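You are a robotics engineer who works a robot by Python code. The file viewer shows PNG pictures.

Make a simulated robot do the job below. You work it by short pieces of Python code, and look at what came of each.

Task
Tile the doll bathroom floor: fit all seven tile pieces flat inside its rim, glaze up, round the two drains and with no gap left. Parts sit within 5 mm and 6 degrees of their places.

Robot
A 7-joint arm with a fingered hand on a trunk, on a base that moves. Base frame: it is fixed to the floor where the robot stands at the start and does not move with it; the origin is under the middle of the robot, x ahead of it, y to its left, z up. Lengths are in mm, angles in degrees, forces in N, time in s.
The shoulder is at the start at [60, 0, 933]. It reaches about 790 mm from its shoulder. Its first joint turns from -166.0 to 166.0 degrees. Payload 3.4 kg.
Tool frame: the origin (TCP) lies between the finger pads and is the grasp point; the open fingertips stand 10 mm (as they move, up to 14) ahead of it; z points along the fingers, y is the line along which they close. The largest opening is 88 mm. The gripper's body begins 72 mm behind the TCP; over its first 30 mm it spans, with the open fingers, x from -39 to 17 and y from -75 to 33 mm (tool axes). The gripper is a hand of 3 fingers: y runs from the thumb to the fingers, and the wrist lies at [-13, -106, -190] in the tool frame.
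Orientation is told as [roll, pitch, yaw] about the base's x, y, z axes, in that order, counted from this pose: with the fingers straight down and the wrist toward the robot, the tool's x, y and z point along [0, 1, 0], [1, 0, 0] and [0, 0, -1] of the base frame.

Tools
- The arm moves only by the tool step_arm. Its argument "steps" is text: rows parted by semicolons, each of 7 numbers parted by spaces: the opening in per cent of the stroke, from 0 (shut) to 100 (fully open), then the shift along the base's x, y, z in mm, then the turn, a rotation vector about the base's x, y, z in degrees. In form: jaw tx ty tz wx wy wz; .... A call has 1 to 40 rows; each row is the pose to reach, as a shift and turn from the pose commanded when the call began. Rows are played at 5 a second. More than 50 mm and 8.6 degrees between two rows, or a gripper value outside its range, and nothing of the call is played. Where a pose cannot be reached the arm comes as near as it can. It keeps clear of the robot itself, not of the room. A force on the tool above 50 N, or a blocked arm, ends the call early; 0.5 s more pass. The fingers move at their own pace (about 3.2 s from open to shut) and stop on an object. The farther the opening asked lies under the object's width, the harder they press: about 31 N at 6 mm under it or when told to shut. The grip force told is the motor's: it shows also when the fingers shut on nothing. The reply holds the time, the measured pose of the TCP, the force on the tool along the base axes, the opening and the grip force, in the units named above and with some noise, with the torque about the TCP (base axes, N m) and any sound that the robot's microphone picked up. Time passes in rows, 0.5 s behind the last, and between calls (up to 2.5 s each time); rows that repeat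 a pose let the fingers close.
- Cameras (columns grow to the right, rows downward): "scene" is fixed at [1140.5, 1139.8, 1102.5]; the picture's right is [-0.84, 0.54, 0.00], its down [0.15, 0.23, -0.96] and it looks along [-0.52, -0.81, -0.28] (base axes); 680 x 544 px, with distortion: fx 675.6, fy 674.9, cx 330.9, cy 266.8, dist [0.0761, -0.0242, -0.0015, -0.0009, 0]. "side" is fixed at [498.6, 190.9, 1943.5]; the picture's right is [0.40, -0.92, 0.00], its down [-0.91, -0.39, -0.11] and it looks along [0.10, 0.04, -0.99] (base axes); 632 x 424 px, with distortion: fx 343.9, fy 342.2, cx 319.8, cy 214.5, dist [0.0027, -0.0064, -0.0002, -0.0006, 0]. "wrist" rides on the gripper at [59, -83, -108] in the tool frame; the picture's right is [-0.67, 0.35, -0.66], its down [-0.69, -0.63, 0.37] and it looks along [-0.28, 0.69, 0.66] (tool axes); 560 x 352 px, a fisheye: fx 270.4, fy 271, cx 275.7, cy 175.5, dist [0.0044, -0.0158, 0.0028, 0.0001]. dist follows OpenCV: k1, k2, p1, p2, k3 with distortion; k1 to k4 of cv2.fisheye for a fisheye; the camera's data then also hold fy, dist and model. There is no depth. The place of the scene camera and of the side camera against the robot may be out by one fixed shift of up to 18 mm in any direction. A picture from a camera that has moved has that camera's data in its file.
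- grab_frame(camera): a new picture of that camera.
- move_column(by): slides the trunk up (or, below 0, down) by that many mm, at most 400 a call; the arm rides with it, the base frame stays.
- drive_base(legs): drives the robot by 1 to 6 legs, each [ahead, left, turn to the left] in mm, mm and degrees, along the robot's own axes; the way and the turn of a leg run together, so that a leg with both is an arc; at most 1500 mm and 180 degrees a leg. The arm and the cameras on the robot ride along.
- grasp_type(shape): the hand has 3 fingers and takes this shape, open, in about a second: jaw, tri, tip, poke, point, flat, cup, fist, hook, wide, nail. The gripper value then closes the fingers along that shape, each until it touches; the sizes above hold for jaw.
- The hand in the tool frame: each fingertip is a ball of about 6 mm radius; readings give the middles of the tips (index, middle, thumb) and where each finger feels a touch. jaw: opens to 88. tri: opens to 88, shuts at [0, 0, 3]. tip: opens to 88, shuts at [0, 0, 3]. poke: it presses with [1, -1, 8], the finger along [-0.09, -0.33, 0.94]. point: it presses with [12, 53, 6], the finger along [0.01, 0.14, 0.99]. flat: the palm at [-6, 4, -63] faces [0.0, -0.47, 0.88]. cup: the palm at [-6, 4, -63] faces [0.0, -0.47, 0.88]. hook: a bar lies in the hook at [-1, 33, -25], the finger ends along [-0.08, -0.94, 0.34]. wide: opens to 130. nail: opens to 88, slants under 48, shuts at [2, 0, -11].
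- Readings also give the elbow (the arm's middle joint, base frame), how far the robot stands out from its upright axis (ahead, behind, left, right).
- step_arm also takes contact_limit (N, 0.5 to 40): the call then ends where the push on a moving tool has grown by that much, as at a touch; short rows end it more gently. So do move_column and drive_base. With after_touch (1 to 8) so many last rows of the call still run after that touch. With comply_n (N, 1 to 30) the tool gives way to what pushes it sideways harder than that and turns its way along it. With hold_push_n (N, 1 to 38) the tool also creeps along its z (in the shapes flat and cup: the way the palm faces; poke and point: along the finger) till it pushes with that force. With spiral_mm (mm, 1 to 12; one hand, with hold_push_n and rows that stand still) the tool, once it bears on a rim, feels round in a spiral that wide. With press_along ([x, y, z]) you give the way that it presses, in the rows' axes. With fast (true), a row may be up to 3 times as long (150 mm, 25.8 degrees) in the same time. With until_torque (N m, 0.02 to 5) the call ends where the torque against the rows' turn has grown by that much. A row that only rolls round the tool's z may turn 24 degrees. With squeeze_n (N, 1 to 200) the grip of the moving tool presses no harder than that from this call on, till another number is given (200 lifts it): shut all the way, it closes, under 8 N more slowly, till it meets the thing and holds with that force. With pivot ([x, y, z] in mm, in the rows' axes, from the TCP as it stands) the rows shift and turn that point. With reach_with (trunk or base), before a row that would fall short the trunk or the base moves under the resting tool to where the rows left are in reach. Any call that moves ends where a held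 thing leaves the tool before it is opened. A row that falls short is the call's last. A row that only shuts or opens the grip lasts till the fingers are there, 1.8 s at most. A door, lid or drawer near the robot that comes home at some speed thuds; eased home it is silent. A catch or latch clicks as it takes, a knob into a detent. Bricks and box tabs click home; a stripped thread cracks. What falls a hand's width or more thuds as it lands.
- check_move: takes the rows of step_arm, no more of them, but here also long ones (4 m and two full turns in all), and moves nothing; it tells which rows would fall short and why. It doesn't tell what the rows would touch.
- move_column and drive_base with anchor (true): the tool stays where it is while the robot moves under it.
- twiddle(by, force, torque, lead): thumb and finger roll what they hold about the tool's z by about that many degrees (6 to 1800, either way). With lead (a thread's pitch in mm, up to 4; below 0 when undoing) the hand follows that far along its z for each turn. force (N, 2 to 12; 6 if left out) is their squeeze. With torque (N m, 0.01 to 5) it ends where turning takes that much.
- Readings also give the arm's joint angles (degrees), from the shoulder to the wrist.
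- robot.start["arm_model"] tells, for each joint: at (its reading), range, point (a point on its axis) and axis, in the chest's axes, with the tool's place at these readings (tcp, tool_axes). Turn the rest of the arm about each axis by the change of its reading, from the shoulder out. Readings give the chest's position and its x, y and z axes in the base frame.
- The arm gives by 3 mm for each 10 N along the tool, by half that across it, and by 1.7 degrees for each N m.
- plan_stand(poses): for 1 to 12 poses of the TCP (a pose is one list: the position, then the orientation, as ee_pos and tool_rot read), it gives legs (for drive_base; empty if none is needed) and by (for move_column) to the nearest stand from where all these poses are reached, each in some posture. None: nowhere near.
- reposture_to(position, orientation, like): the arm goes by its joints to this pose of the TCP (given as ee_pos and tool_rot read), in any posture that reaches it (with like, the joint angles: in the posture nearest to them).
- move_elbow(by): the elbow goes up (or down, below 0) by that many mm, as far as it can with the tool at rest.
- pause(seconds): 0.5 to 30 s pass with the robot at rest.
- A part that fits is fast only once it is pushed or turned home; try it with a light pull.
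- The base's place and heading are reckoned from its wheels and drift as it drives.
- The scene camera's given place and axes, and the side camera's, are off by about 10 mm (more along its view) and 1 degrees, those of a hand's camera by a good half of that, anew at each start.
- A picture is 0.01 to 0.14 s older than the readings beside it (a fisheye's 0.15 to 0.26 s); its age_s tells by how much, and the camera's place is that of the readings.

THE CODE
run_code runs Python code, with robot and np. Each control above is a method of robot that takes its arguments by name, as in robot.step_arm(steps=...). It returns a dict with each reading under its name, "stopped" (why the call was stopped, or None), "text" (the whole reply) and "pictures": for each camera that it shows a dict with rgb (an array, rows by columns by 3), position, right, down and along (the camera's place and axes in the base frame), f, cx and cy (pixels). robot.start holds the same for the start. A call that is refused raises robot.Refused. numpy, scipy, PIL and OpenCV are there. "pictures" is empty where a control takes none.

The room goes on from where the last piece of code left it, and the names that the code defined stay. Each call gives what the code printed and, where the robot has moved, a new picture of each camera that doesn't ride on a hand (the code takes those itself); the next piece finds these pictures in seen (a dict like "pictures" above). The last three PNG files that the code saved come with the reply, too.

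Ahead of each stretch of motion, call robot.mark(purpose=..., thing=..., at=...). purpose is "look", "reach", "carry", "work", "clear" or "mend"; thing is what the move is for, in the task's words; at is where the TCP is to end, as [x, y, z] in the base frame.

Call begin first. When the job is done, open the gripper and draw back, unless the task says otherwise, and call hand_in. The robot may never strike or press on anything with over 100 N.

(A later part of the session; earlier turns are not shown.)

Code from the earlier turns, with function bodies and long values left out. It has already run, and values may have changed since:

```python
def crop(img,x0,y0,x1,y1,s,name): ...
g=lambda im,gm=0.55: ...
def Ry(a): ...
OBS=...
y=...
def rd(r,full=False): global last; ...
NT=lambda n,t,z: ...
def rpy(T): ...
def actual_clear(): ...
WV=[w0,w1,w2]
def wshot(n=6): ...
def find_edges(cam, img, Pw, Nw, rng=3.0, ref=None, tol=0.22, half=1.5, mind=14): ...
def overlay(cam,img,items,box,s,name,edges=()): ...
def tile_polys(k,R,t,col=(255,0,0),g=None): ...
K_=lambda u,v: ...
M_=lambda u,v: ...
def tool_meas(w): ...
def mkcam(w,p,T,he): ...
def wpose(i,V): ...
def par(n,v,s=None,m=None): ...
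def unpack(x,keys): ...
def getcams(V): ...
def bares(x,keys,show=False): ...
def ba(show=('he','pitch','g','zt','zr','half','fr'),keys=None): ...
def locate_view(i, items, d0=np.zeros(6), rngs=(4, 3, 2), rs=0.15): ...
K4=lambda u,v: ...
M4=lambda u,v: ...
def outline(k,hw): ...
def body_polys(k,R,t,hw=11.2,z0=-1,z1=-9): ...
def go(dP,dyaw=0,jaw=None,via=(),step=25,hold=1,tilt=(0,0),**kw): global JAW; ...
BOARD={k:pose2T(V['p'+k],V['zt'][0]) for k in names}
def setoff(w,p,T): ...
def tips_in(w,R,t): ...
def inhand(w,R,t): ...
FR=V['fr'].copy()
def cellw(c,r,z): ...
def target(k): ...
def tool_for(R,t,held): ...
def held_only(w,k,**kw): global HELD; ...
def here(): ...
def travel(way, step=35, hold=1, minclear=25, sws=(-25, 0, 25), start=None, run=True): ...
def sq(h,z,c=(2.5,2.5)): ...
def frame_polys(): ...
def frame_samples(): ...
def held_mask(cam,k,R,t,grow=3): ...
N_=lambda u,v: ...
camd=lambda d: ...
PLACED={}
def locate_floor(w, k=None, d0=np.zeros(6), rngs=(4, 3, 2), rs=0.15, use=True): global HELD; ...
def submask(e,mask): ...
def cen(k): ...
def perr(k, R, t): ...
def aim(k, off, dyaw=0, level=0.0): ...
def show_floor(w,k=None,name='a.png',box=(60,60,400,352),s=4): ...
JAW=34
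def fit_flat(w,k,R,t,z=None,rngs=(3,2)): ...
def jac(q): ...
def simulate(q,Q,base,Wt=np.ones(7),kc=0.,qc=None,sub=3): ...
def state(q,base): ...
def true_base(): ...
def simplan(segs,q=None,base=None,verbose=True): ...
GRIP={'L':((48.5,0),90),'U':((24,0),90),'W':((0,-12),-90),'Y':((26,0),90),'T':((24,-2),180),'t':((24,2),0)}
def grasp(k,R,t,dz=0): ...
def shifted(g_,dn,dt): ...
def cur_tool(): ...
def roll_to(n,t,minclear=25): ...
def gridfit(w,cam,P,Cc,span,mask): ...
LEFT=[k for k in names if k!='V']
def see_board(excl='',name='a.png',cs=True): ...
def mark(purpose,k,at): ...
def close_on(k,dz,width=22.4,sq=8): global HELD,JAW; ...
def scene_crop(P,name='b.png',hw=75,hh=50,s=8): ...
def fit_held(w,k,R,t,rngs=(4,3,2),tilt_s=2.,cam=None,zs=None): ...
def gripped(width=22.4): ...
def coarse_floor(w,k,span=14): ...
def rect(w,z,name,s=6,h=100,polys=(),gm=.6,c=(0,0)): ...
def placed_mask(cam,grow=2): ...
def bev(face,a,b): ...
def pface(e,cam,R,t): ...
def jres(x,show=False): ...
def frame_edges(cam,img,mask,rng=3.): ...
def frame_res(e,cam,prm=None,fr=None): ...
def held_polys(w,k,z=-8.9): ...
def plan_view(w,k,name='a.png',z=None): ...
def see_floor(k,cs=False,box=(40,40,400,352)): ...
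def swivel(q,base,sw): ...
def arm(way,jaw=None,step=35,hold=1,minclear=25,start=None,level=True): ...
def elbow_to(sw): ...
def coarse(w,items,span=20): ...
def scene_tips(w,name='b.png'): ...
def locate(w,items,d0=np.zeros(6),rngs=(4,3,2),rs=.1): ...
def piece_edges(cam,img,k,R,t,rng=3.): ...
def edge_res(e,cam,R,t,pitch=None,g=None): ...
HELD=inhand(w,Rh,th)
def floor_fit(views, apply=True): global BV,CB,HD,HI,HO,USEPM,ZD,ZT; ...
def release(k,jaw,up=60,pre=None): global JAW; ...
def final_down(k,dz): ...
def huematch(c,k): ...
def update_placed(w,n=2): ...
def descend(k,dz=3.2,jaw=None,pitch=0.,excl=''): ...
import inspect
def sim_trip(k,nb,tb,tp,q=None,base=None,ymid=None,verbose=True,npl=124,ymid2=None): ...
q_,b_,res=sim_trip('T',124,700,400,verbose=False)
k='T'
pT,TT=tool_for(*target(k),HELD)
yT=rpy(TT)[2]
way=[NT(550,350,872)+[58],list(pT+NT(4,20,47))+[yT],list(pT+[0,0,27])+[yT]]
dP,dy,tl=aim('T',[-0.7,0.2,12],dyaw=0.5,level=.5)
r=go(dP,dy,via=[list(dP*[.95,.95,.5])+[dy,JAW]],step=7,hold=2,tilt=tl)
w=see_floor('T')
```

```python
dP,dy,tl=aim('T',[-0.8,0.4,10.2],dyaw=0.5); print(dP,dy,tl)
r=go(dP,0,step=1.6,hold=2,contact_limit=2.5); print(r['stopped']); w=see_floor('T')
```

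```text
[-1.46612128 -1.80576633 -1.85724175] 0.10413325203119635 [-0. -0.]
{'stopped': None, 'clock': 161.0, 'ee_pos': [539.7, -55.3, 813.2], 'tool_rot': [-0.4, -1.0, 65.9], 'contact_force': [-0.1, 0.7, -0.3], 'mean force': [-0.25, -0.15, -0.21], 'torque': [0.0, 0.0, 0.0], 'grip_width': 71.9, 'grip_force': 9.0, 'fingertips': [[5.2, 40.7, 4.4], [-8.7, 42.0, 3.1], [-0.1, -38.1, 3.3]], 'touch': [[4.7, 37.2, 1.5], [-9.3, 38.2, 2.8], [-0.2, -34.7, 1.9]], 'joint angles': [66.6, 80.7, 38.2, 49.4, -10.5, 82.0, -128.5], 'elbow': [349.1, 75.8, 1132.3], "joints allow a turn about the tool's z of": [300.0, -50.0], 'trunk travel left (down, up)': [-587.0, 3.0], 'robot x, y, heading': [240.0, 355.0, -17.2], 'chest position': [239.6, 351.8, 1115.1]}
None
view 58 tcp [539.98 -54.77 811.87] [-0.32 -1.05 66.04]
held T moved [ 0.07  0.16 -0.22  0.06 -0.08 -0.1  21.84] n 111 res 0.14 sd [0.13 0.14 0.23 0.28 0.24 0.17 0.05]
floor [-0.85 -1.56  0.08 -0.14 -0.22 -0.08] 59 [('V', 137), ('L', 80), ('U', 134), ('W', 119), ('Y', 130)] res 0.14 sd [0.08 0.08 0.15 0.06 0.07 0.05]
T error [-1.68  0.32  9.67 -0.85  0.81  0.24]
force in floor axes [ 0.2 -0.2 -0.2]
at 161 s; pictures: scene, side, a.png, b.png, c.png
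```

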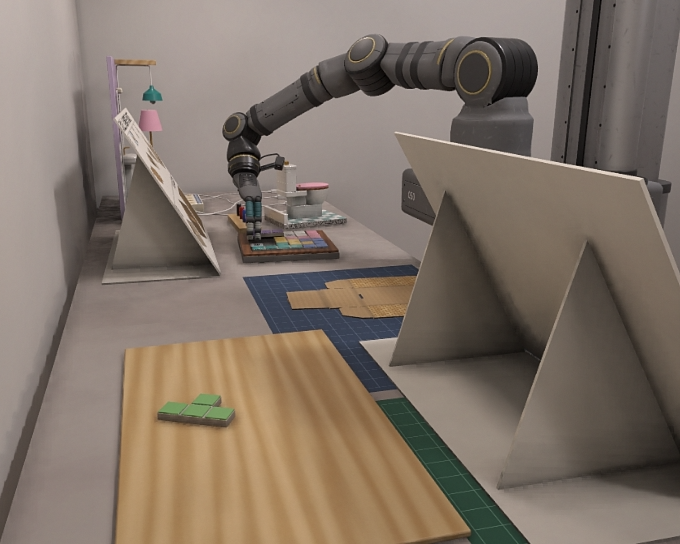

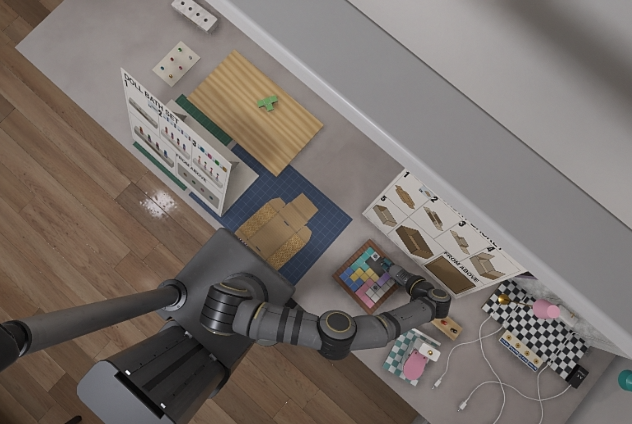

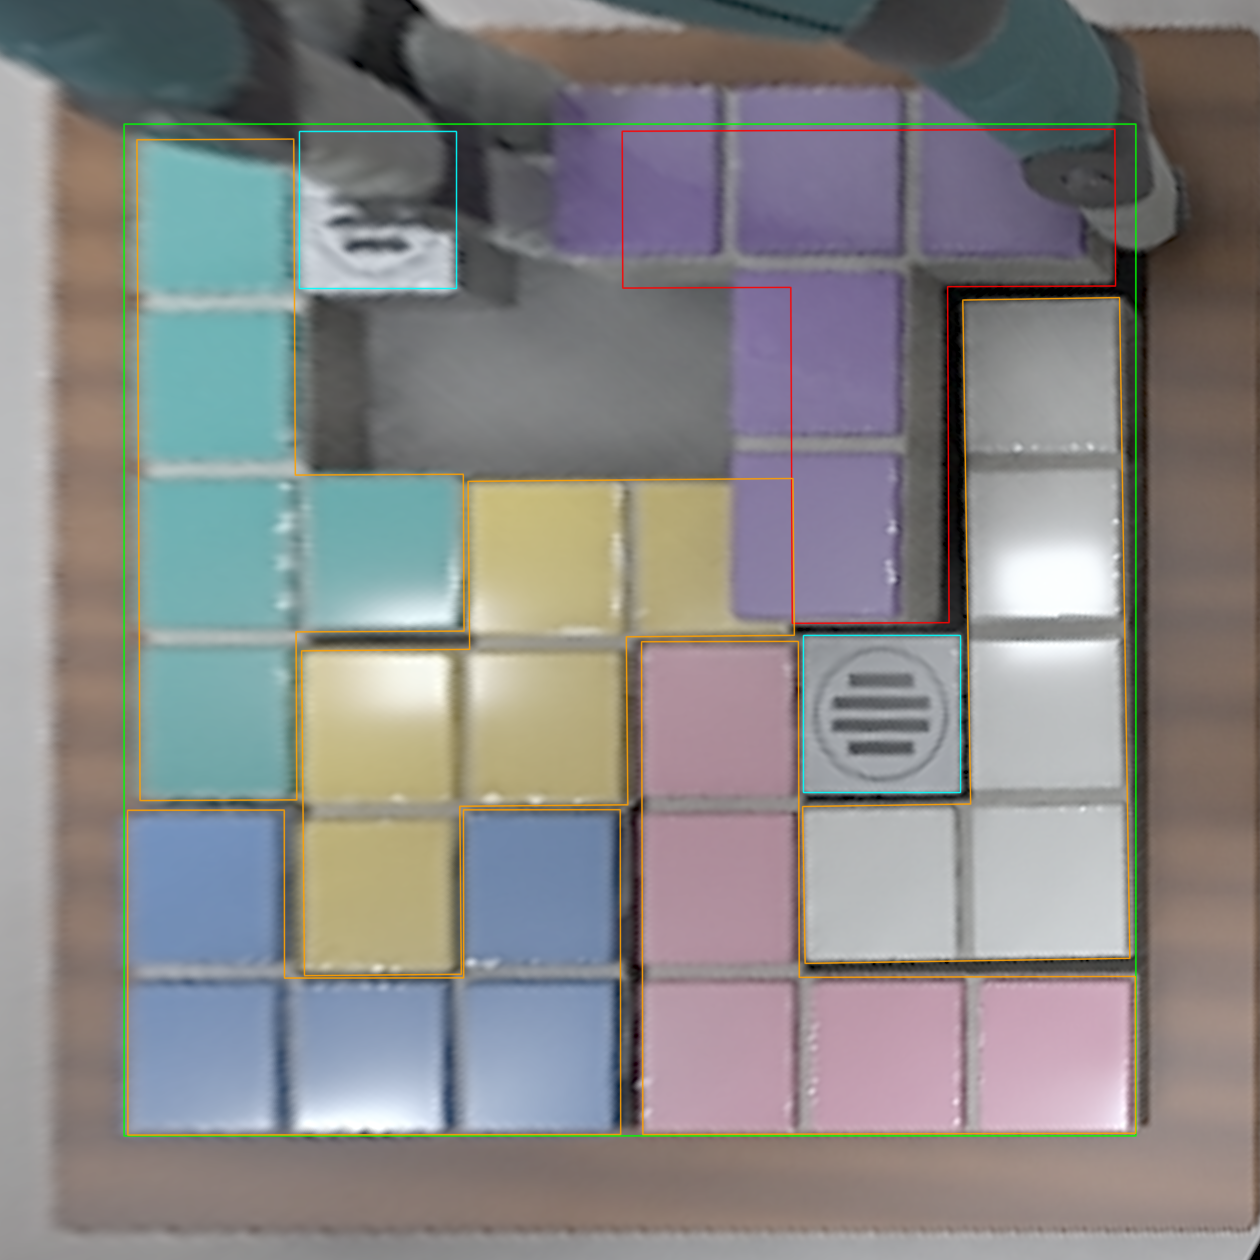

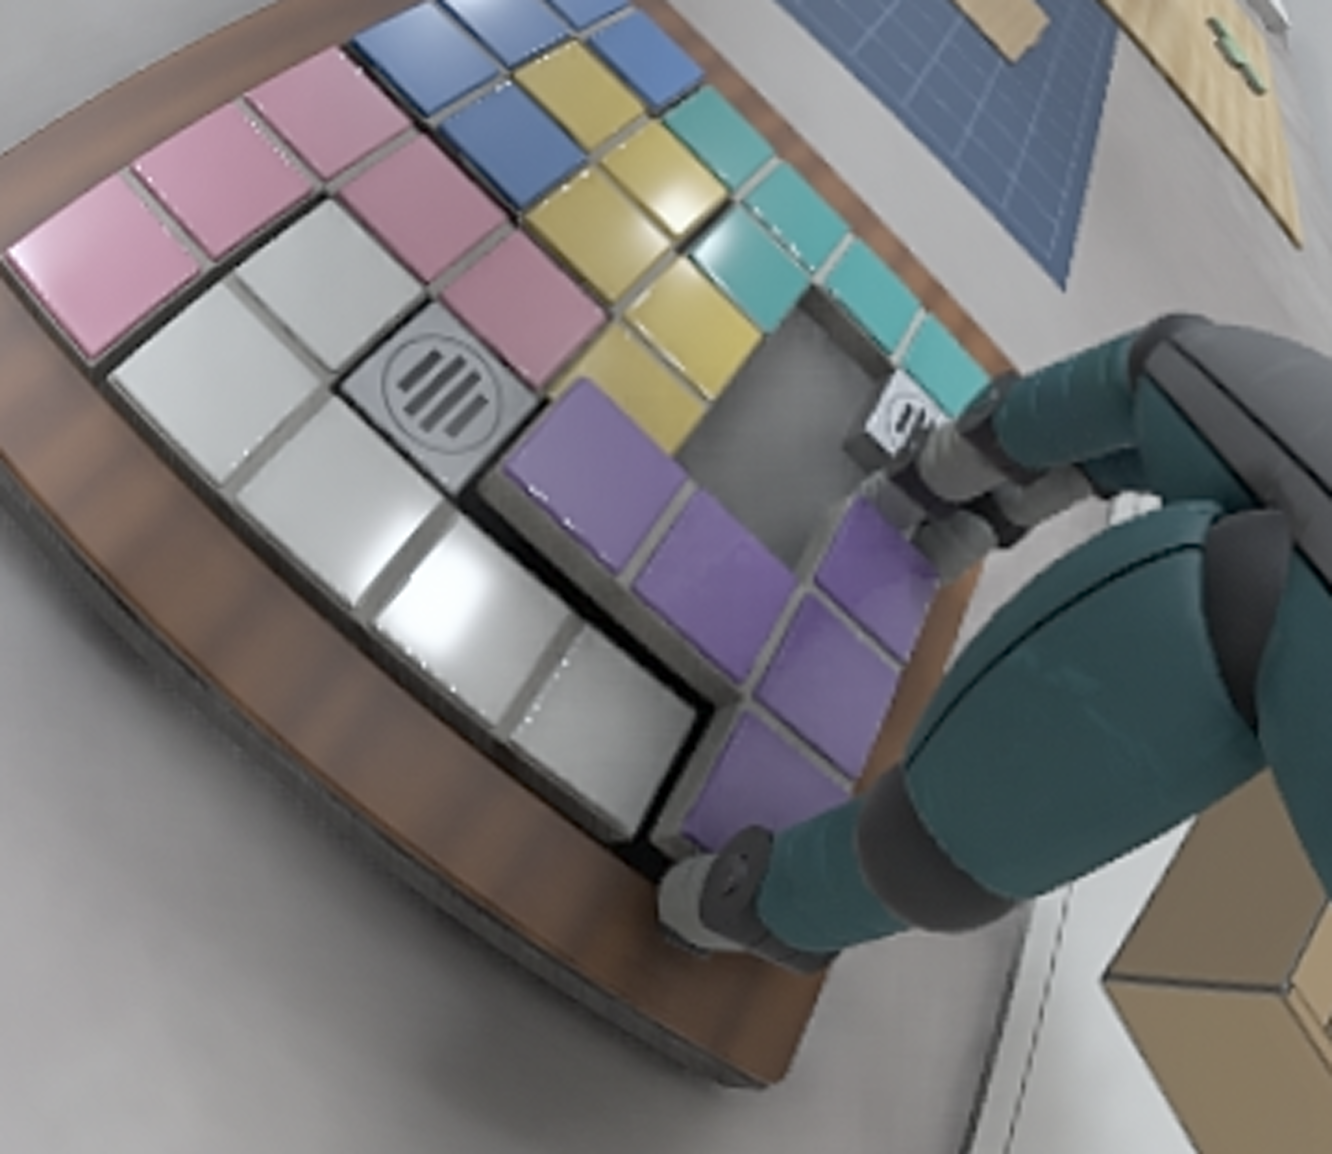

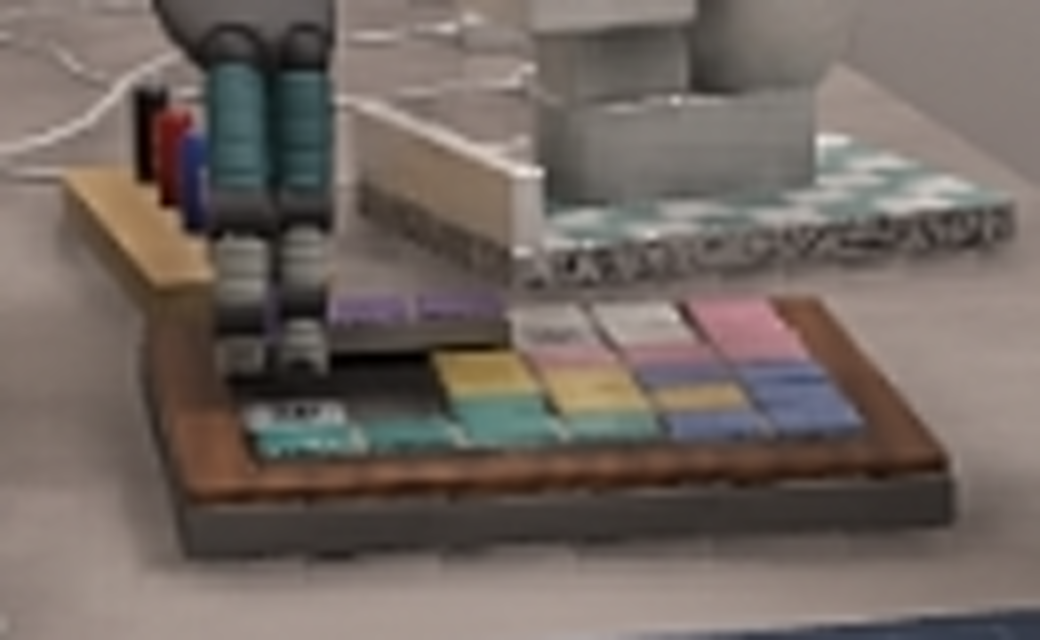

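```python
d1,_,_=aim('T',[-0.6,0.3,9.5]); d2,_,_=aim('T',[-0.6,0.2,7.0]); d3,_,_=aim('T',[0.3,-0.2,5.6])
r=go(d3,0,via=[list(d1)+[0,JAW],list(d2)+[0,JAW]],step=1.2,hold=2,contact_limit=2.5); print(r['stopped']); w=see_floor('T'); fit_flat(w,'L',*PLACED['L']);
```

```text
{'stopped': "stopped in row 9: the force on the tool changed by as much as was asked; the commanded pose now lies on the row's line, as far along as the tool got", 'clock': 164.1, 'ee_pos': [538.0, -57.3, 808.9], 'tool_rot': [-0.4, -0.9, 65.9], 'contact_force': [0.0, 0.8, 0.2], 'mean force': [0.03, 0.4, 0.83], 'torque': [-0.05, 0.03, 0.02], 'grip_width': 71.9, 'grip_force': 9.3, 'fingertips': [[5.2, 40.7, 4.4], [-8.7, 42.0, 3.1], [-0.1, -38.1, 3.3]], 'touch': [[4.7, 37.2, 1.9], [-9.3, 38.4, 2.7], [1.3, -34.0, 4.7]], 'joint angles': [66.5, 81.4, 38.0, 48.5, -10.7, 82.2, -128.9], 'elbow': [348.4, 78.7, 1129.6], "joints allow a turn about the tool's z of": [290.0, -30.0], 'trunk travel left (down, up)': [-587.0, 3.0], 'robot x, y, heading': [240.0, 355.0, -17.2], 'chest position': [239.6, 352.0, 1115.1], 'stopped in row 9': "the force on the tool changed by as much as was asked; the commanded pose now lies on the row's line, as far along as the tool got"}
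stopped in row 9: the force on the tool changed by as much as was asked; the commanded pose now lies on the row's line, as far along as the tool got
view 59 tcp [536.59 -57.03 807.98] [-0.36 -0.89 66.07]
held T moved [ 0.14  0.15 -0.23 -0.01 -0.18 -0.18 21.83] n 99 res 0.13 sd [0.12 0.14 0.22 0.28 0.25 0.18 0.06]
floor [ 0.91  0.43  0.87 -0.2  -0.17  0.  ] 55 [('V', 137), ('L', 78), ('U', 134), ('W', 121), ('Y', 130)] res 0.15 sd [0.08 0.08 0.15 0.06 0.07 0.05]
T error [ 0.32 -0.45  6.12 -0.68  0.67  0.08]
force in floor axes [-0.4 -0.1  0.8]
L flat: moved [-0.05 -0.27 -0.26] n 79 res 0.19 error [-0.14  0.1   0.    0.    0.    0.63]
at 164 s; pictures: scene, side, a.png, b.png, c.png
```

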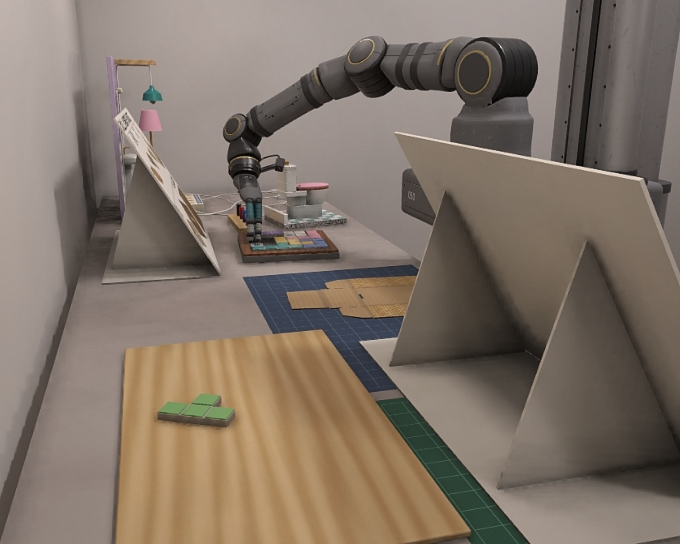

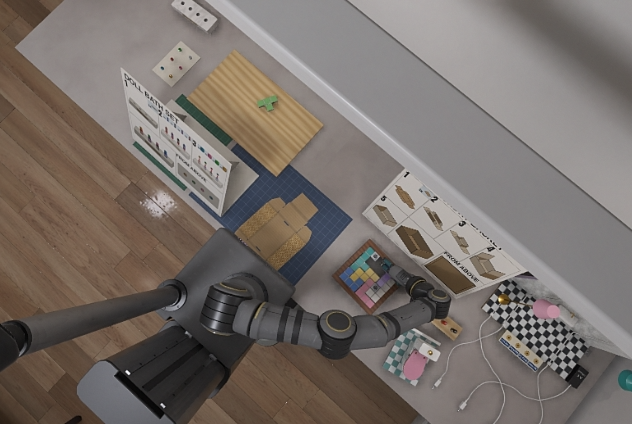

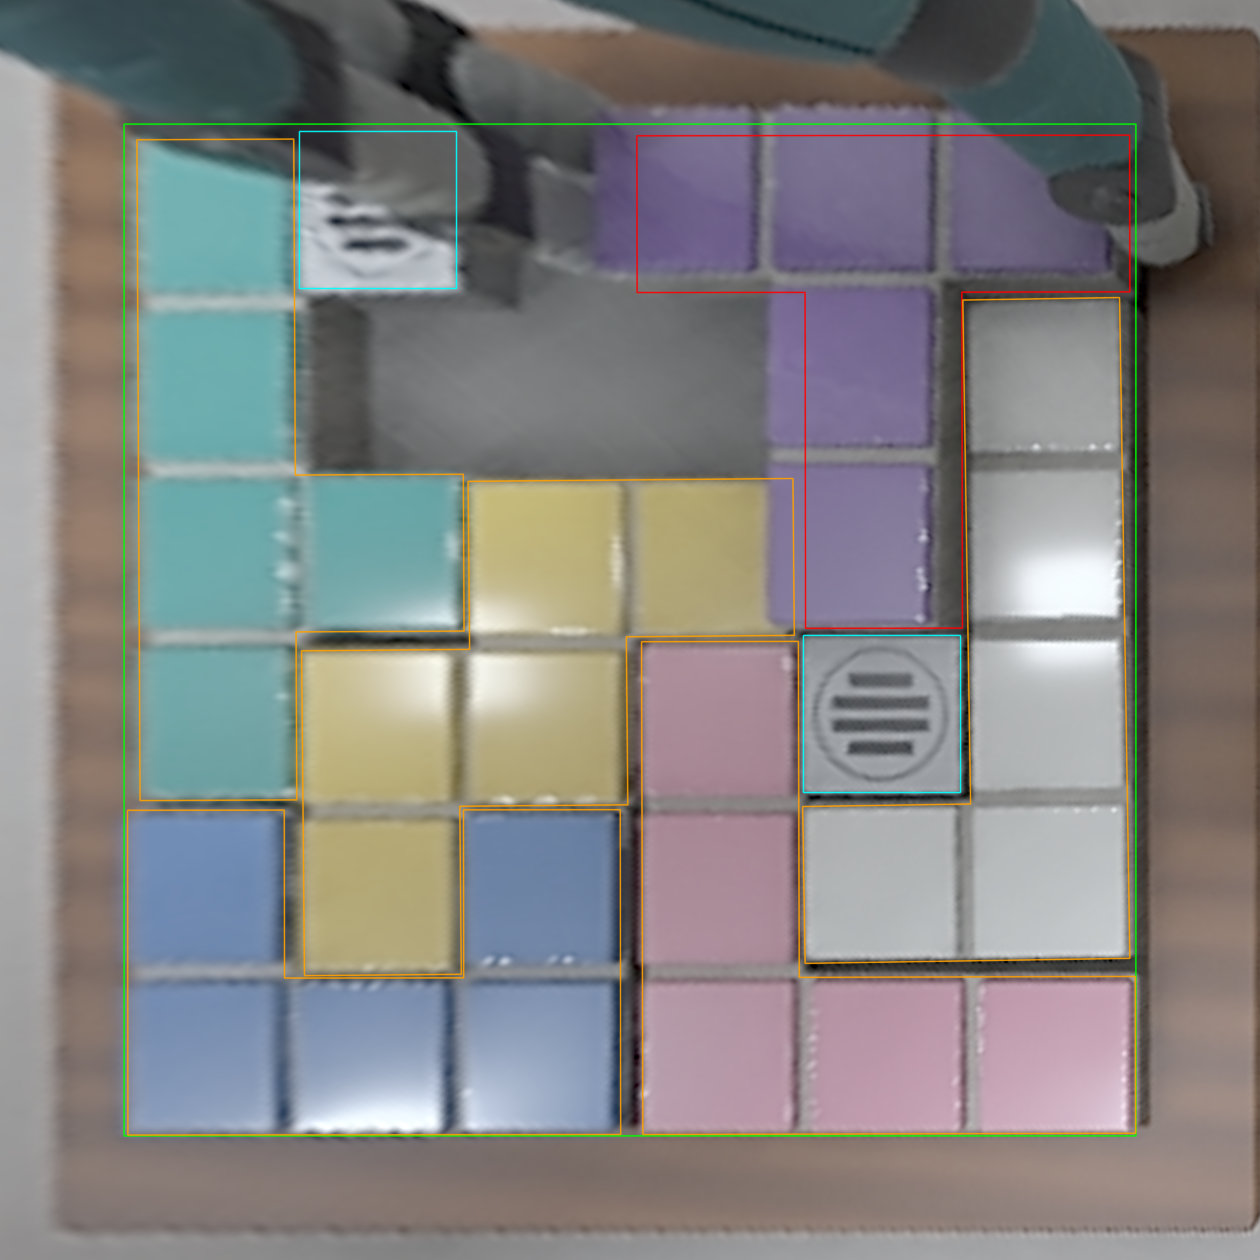

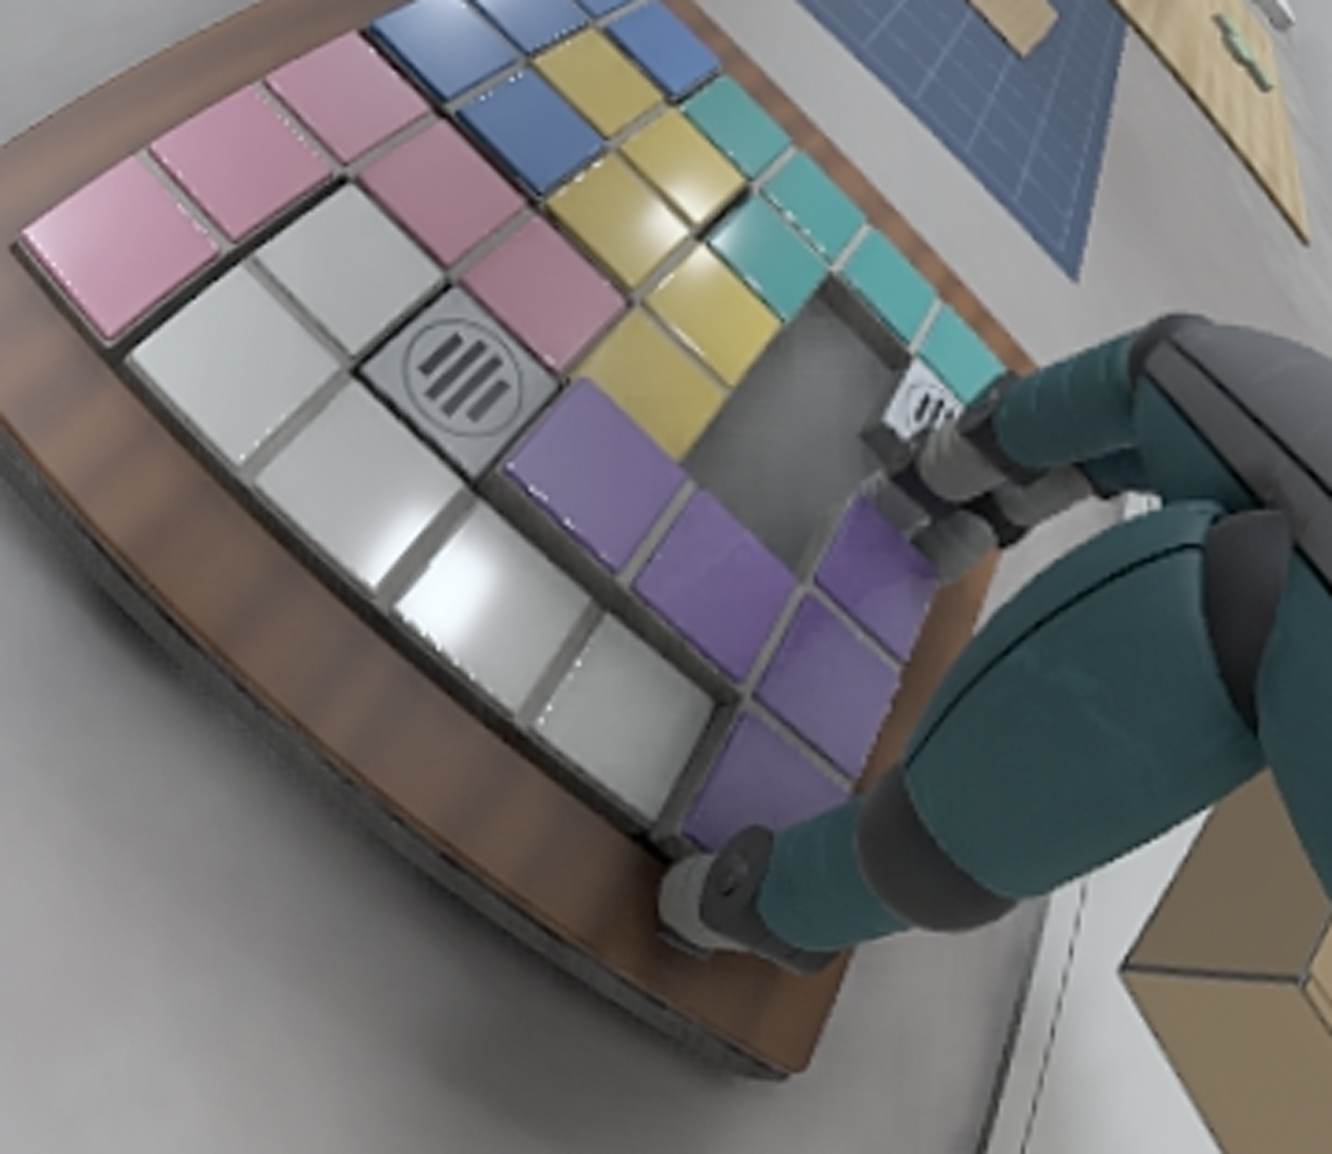

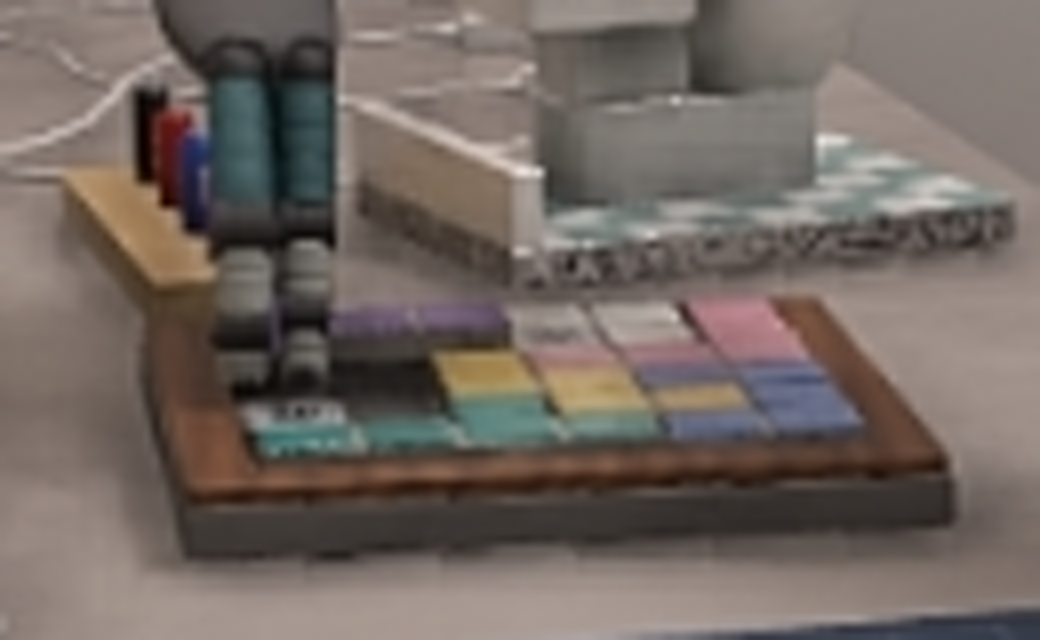

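```python
PLACED['L']=fit_flat(w,'L',*PLACED['L'])
p,_=cur_tool(); mark('clear',k,p+[0,0,60])
r=rd(robot.step_arm(steps='90 0 0 0.2 0 0 0; 90 0 0 0.4 0 0 0')); JAW=90
w=wshot(); locate_floor(w); R,t=fit_held(w,k,*target(k),tilt_s=4); print(k,'free fit',perr(k,R,t)); fit_flat(w,k,R,t); fit_flat(w,'L',*PLACED['L'])
plan_view(w,None); crop(g(w['f32'],.7),40,40,400,352,3.7,'b.png'); scene_crop(np.r_[FR[:2],815],'c.png',65,40,8)
```

```text
L flat: moved [-0.05 -0.27 -0.26] n 79 res 0.19 error [-0.14  0.1   0.    0.    0.    0.63]
{'stopped': None, 'clock': 165.8, 'ee_pos': [537.5, -55.3, 810.6], 'tool_rot': [-0.4, -1.0, 65.9], 'contact_force': [-0.6, 0.3, -0.4], 'torque': [0.01, 0.04, 0.02], 'grip_width': 79.6, 'grip_force': 0.1, 'fingertips': [[4.6, 45.0, 4.2], [-9.3, 45.6, 2.5], [0.0, -45.1, 2.7]], 'joint angles': [66.6, 81.3, 38.1, 48.7, -10.6, 82.2, -128.9], 'elbow': [345.3, 79.2, 1126.3], "joints allow a turn about the tool's z of": [300.0, -30.0], 'trunk travel left (down, up)': [-587.0, 3.0], 'robot x, y, heading': [240.0, 355.0, -17.2], 'chest position': [239.6, 351.8, 1115.1]}
view 60 tcp [536.84 -55.29 808.85] [-0.4  -1.05 66.  ]
floor [ 0.12 -1.35 -0.03 -0.15 -0.15  0.05] 67 [('V', 139), ('L', 95), ('U', 133), ('W', 132), ('Y', 130)] res 0.14 sd [0.07 0.08 0.14 0.05 0.06 0.04]
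held T moved [-0.25 -0.08  0.02  0.17  0.19  0.19 21.77] n 106 res 0.15 sd [0.12 0.13 0.23 0.33 0.24 0.16 0.06]
T free fit [ 0.17 -0.2   0.02 -0.24  0.09  0.19]
T flat: moved [-0.01 -0.04 -0.35] n 72 res 0.14 error [ 0.21 -0.2   0.    0.    0.   -0.16]
L flat: moved [-0.03 -0.22 -0.33] n 95 res 0.15 error [0.07 0.16 0.   0.   0.   0.3 ]
at 166 s; pictures: scene, side, a.png, b.png, c.png
```

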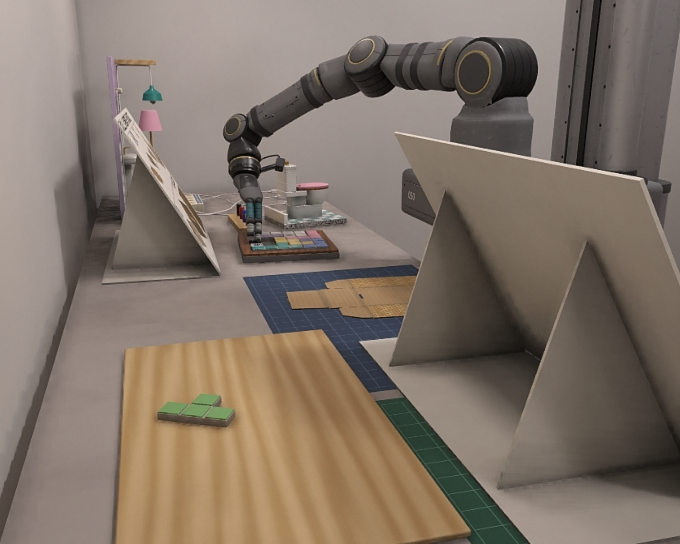

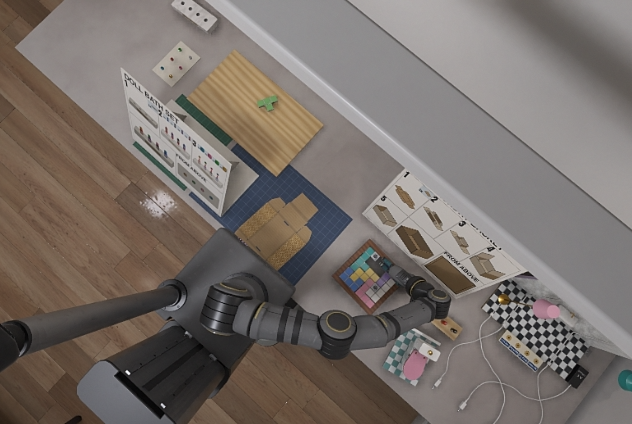

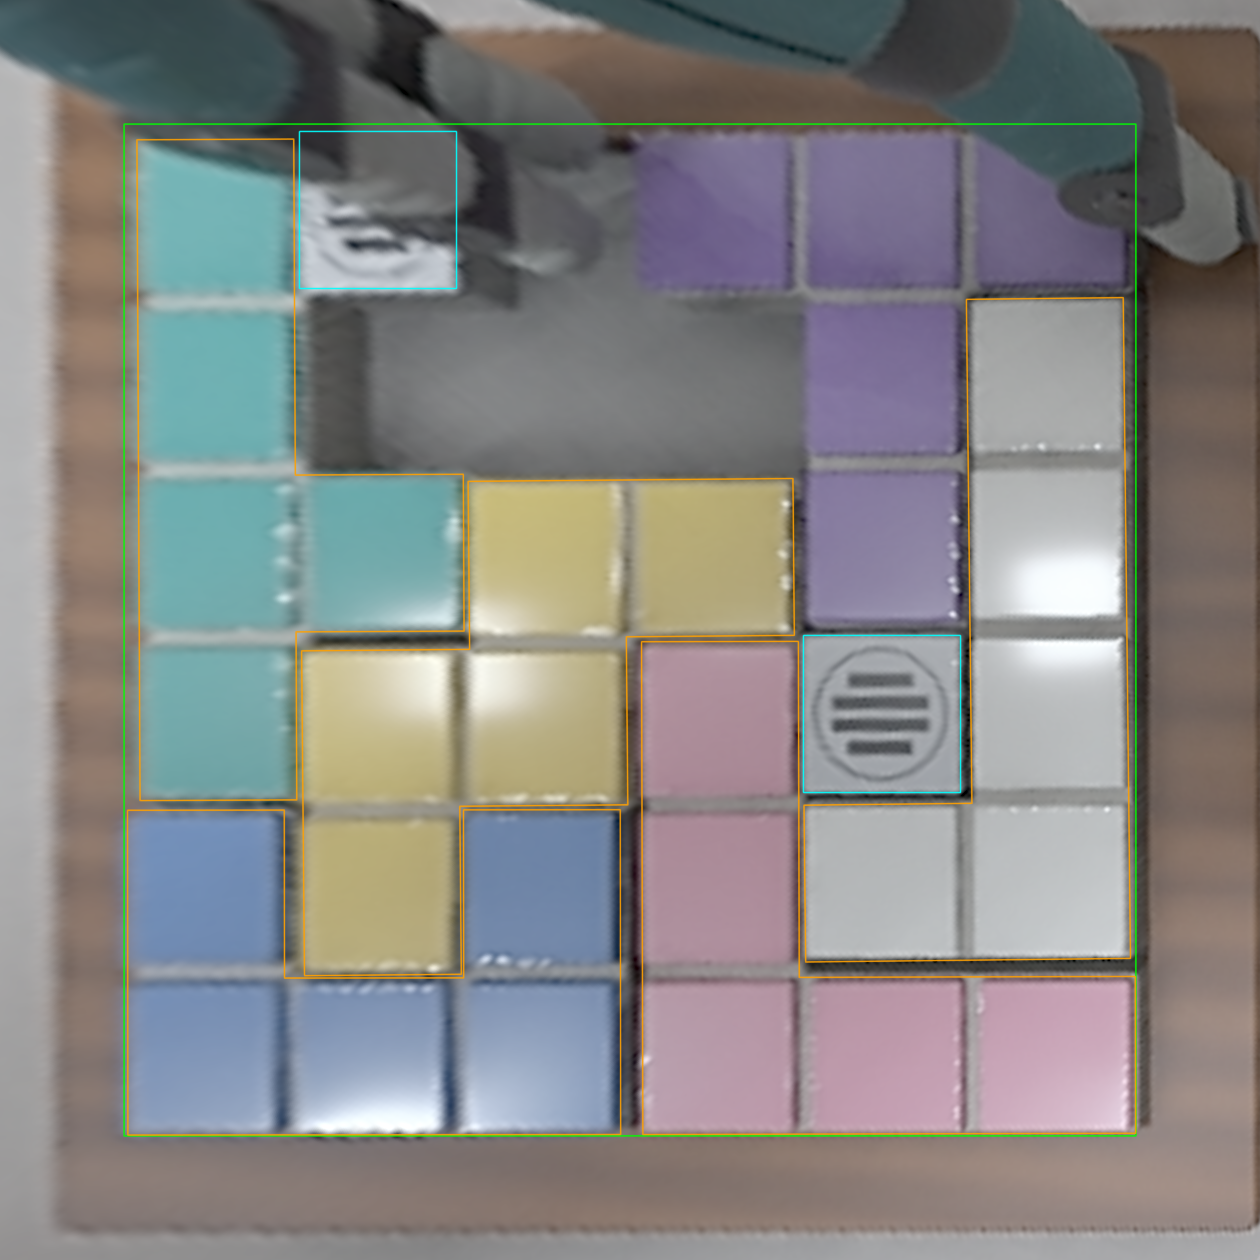

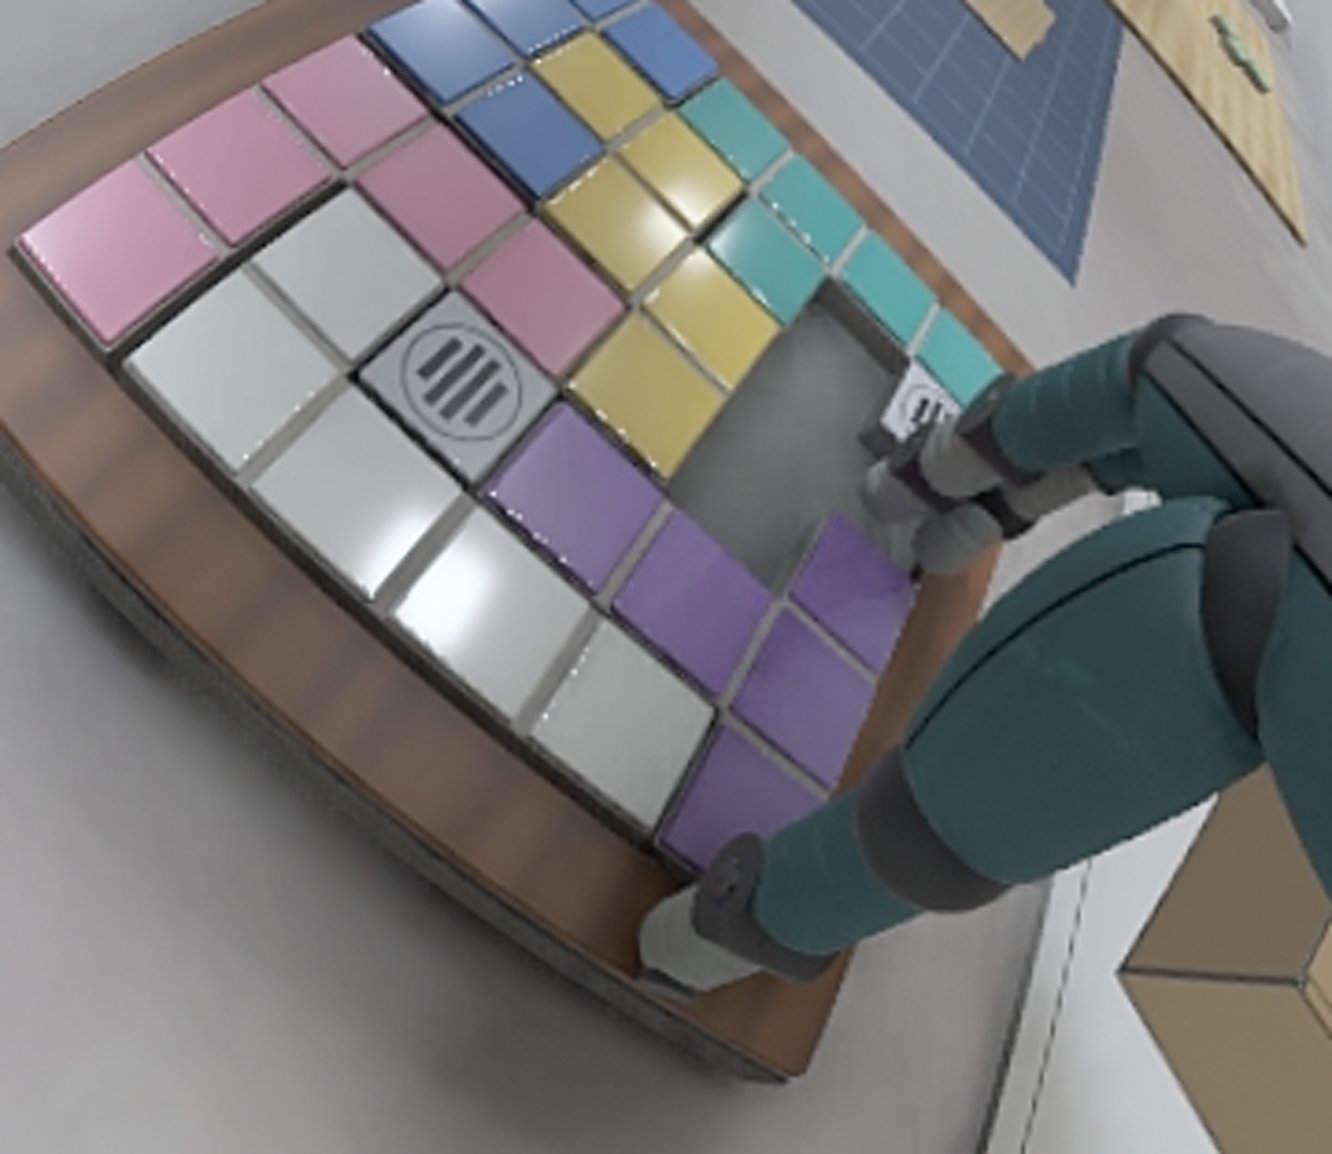

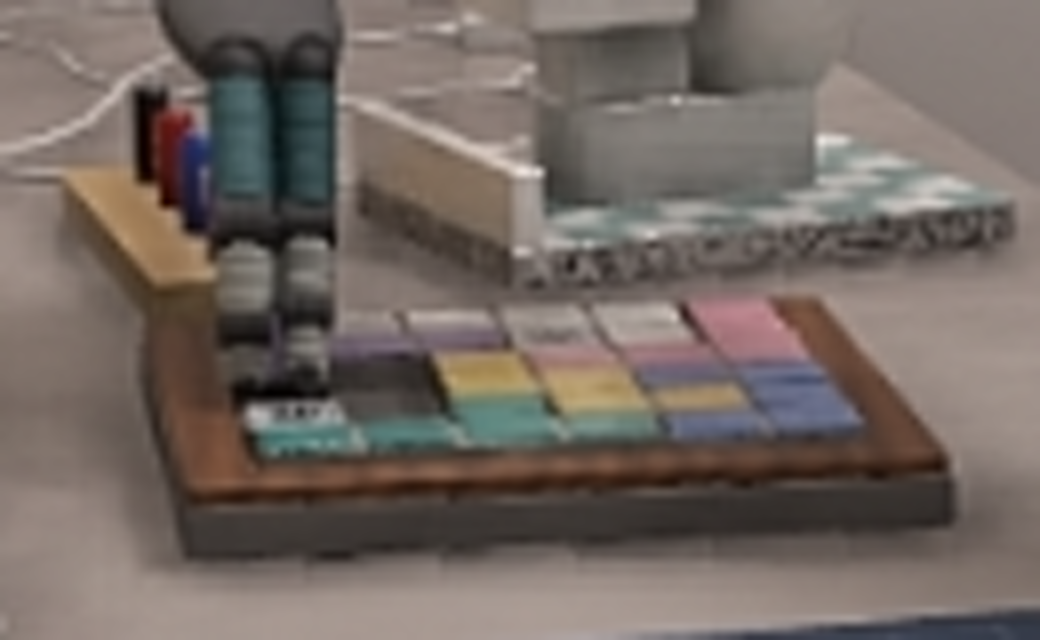

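```python
PLACED['T']=fit_flat(w,'T',R,t); PLACED['L']=fit_flat(w,'L',*PLACED['L'])
print(GRIP); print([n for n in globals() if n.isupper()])
print(cen('t'), [ (np.mean(P,0)).round(1) for P in tile_polys('t',np.eye(3),np.zeros(3))])
for kk in 'VLUWY': print(kk,[ (np.mean(P,0)).round(0)[:2].tolist() for P in tile_polys(kk,np.eye(3),np.zeros(3))])
GRIP['t']=((24,27.5),0)
p,y=cur_tool(); q_,b_,_=simplan([('arm',[list(p+[0,0,55])+[y]])])
for tb in (660,700,750):
    print('t',tb); sim_trip('t',124,tb,440,q_,b_,ymid=25)
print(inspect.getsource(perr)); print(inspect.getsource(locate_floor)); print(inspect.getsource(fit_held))
```

```text
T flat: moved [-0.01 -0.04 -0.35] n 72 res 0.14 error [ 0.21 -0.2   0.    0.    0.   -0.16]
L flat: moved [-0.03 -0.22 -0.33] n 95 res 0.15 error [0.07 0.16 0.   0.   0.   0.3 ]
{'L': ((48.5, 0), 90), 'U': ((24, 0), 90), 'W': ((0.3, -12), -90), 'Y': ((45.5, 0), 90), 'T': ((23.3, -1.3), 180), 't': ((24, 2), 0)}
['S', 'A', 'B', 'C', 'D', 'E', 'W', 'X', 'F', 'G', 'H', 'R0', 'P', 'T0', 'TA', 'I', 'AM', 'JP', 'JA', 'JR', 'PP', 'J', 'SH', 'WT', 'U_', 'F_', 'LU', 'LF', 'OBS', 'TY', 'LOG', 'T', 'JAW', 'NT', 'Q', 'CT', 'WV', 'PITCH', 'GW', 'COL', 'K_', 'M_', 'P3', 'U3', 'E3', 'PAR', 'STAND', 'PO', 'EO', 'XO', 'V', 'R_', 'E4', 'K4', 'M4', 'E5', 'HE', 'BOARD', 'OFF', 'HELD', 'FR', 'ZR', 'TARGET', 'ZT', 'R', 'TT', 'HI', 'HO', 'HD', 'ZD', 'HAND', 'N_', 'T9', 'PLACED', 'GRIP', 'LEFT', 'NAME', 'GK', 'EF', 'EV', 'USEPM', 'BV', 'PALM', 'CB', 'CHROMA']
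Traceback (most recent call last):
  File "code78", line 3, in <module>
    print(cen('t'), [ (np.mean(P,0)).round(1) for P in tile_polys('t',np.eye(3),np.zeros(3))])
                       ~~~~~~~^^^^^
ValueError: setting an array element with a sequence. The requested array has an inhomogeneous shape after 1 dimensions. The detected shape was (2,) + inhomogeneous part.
at 166 s; pictures: none, as the robot has not moved
```

```python
for kk in 'VLUWYt': print(kk,[ (np.mean(P[0][:-1],0)).round(0)[:2].tolist() for P in tile_polys(kk,np.eye(3),np.zeros(3))])
GRIP['t']=((24,27.5),0)
p,y=cur_tool(); q_,b_,_=simplan([('arm',[list(p+[0,0,55])+[y]])])
for tb in (660,700,750):
    print('t',tb); sim_trip('t',124,tb,440,q_,b_,ymid=25)
print(OBS)
```

```text
V [[3.0, -3.0], [27.0, -3.0], [51.0, -3.0], [3.0, -27.0], [3.0, -51.0]]
L [[3.0, -3.0], [27.0, -3.0], [51.0, -3.0], [75.0, -3.0], [3.0, 21.0]]
U [[3.0, -3.0], [27.0, -3.0], [51.0, -3.0], [3.0, -27.0], [51.0, -27.0]]
W [[3.0, -3.0], [3.0, -27.0], [27.0, -27.0], [27.0, -51.0], [51.0, -51.0]]
Y [[3.0, -3.0], [27.0, -3.0], [51.0, -3.0], [75.0, -3.0], [27.0, -27.0]]
t [[3.0, -3.0], [27.0, -3.0], [51.0, -3.0], [27.0, -27.0]]
  arm clear (54, 'bottles', 28) sw 38 D 536 maxD 545 lim 32 dq 3 q [69.0, 72.0, 40.0, 56.0, -9.0, 83.0, -125.0]
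t 660
  arm clear (79, 'wall', 27) sw 30 D 493 maxD 525 lim 17 dq 12 q [-4.0, 63.0, 34.0, 76.0, 95.0, -54.0, -75.0]
  drive clear (78, 'wall', 27) sw 30 D 493 maxD 493 lim 55 dq 0 q [-4.0, 63.0, 34.0, 76.0, 95.0, -54.0, -75.0]
  arm clear (57, 'easel', 13) sw 30 D 505 maxD 505 lim 47 dq 3 q [-7.0, 71.0, 31.0, 71.0, 91.0, -51.0, -70.0]
  arm clear (62, 'easel', 14) sw 29 D 480 maxD 502 lim 49 dq 4 q [-1.0, 60.0, 33.0, 81.0, 94.0, -52.0, -73.0]
  drive clear (83, 'wall', 27) sw 29 D 480 maxD 480 lim 58 dq 0 q [-1.0, 60.0, 33.0, 81.0, 94.0, -52.0, -73.0]
  arm clear (88, 'wall', 27) sw 40 D 494 maxD 494 lim 21 dq 14 q [79.0, 69.0, 43.0, 76.0, -15.0, 73.0, -126.0]
  arm clear (104, 'bottles', 28) sw 41 D 500 maxD 500 lim 43 dq 2 q [78.0, 73.0, 41.0, 73.0, -16.0, 71.0, -128.0]
  arm clear (106, 'bottles', 28) sw 40 D 489 maxD 497 lim 40 dq 3 q [81.0, 65.0, 45.0, 78.0, -13.0, 75.0, -125.0]
t 700
  arm clear (79, 'wall', 27) sw 28 D 477 maxD 525 lim 18 dq 12 q [0.0, 59.0, 32.0, 82.0, 94.0, -49.0, -74.0]
  drive clear (78, 'wall', 27) sw 28 D 477 maxD 477 lim 59 dq 0 q [0.0, 59.0, 32.0, 82.0, 94.0, -49.0, -74.0]
  arm clear (61, 'easel', 14) sw 27 D 489 maxD 489 lim 51 dq 3 q [-2.0, 67.0, 29.0, 78.0, 89.0, -47.0, -69.0]
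  arm clear (66, 'easel', 14) sw 26 D 465 maxD 486 lim 52 dq 4 q [3.0, 57.0, 31.0, 86.0, 93.0, -47.0, -73.0]
  drive clear (83, 'wall', 27) sw 26 D 465 maxD 465 lim 61 dq 0 q [3.0, 57.0, 31.0, 86.0, 93.0, -47.0, -73.0]
  arm clear (88, 'wall', 27) sw 40 D 494 maxD 494 lim 22 dq 13 q [79.0, 69.0, 43.0, 76.0, -15.0, 73.0, -126.0]
  arm clear (104, 'bottles', 28) sw 41 D 500 maxD 500 lim 43 dq 2 q [78.0, 73.0, 42.0, 73.0, -16.0, 71.0, -127.0]
  arm clear (106, 'bottles', 28) sw 40 D 489 maxD 497 lim 40 dq 3 q [81.0, 65.0, 45.0, 78.0, -13.0, 75.0, -125.0]
t 750
  arm clear (79, 'wall', 27) sw 23 D 460 maxD 525 lim 19 dq 12 q [5.0, 55.0, 28.0, 88.0, 93.0, -43.0, -74.0]
  drive clear (78, 'wall', 27) sw 23 D 460 maxD 460 lim 59 dq 0 q [5.0, 55.0, 28.0, 88.0, 93.0, -43.0, -74.0]
  arm clear (65, 'easel', 14) sw 23 D 473 maxD 473 lim 55 dq 3 q [2.0, 63.0, 24.0, 83.0, 87.0, -40.0, -67.0]
  arm clear (69, 'easel', 15) sw 22 D 450 maxD 470 lim 56 dq 4 q [7.0, 53.0, 27.0, 91.0, 92.0, -41.0, -73.0]
  drive clear (83, 'wall', 27) sw 22 D 450 maxD 450 lim 56 dq 0 q [7.0, 53.0, 27.0, 91.0, 92.0, -41.0, -73.0]
  arm clear (88, 'wall', 27) sw 41 D 494 maxD 494 lim 23 dq 13 q [80.0, 70.0, 43.0, 76.0, -16.0, 73.0, -126.0]
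  arm clear (104, 'bottles', 28) sw 41 D 500 maxD 500 lim 43 dq 2 q [78.0, 73.0, 42.0, 73.0, -17.0, 71.0, -127.0]
  arm clear (106, 'bottles', 28) sw 41 D 489 maxD 497 lim 40 dq 3 q [81.0, 65.0, 45.0, 78.0, -14.0, 75.0, -125.0]
{'easel': ([(300, 778), (305, 778), (450, 1040), (445, 1043)], 660, 1086), 'strut': ([(300, 778), (488, 778), (420, 995)], 700, 1050), 'easel2': ([(621, 778), (850, 778), (850, 1040), (769, 1042)], -115, 313), 'wall': ([(850, 700), (900, 700), (900, 1500), (850, 1500)], -2000, 3000), 'toilet': ([(300, 776), (460, 776), (460, 890), (300, 890)], -210, -70), 'bottles': ([(490, 776), (550, 776), (550, 825), (490, 825)], -160, 10)}
at 166 s; pictures: none, as the robot has not moved
```

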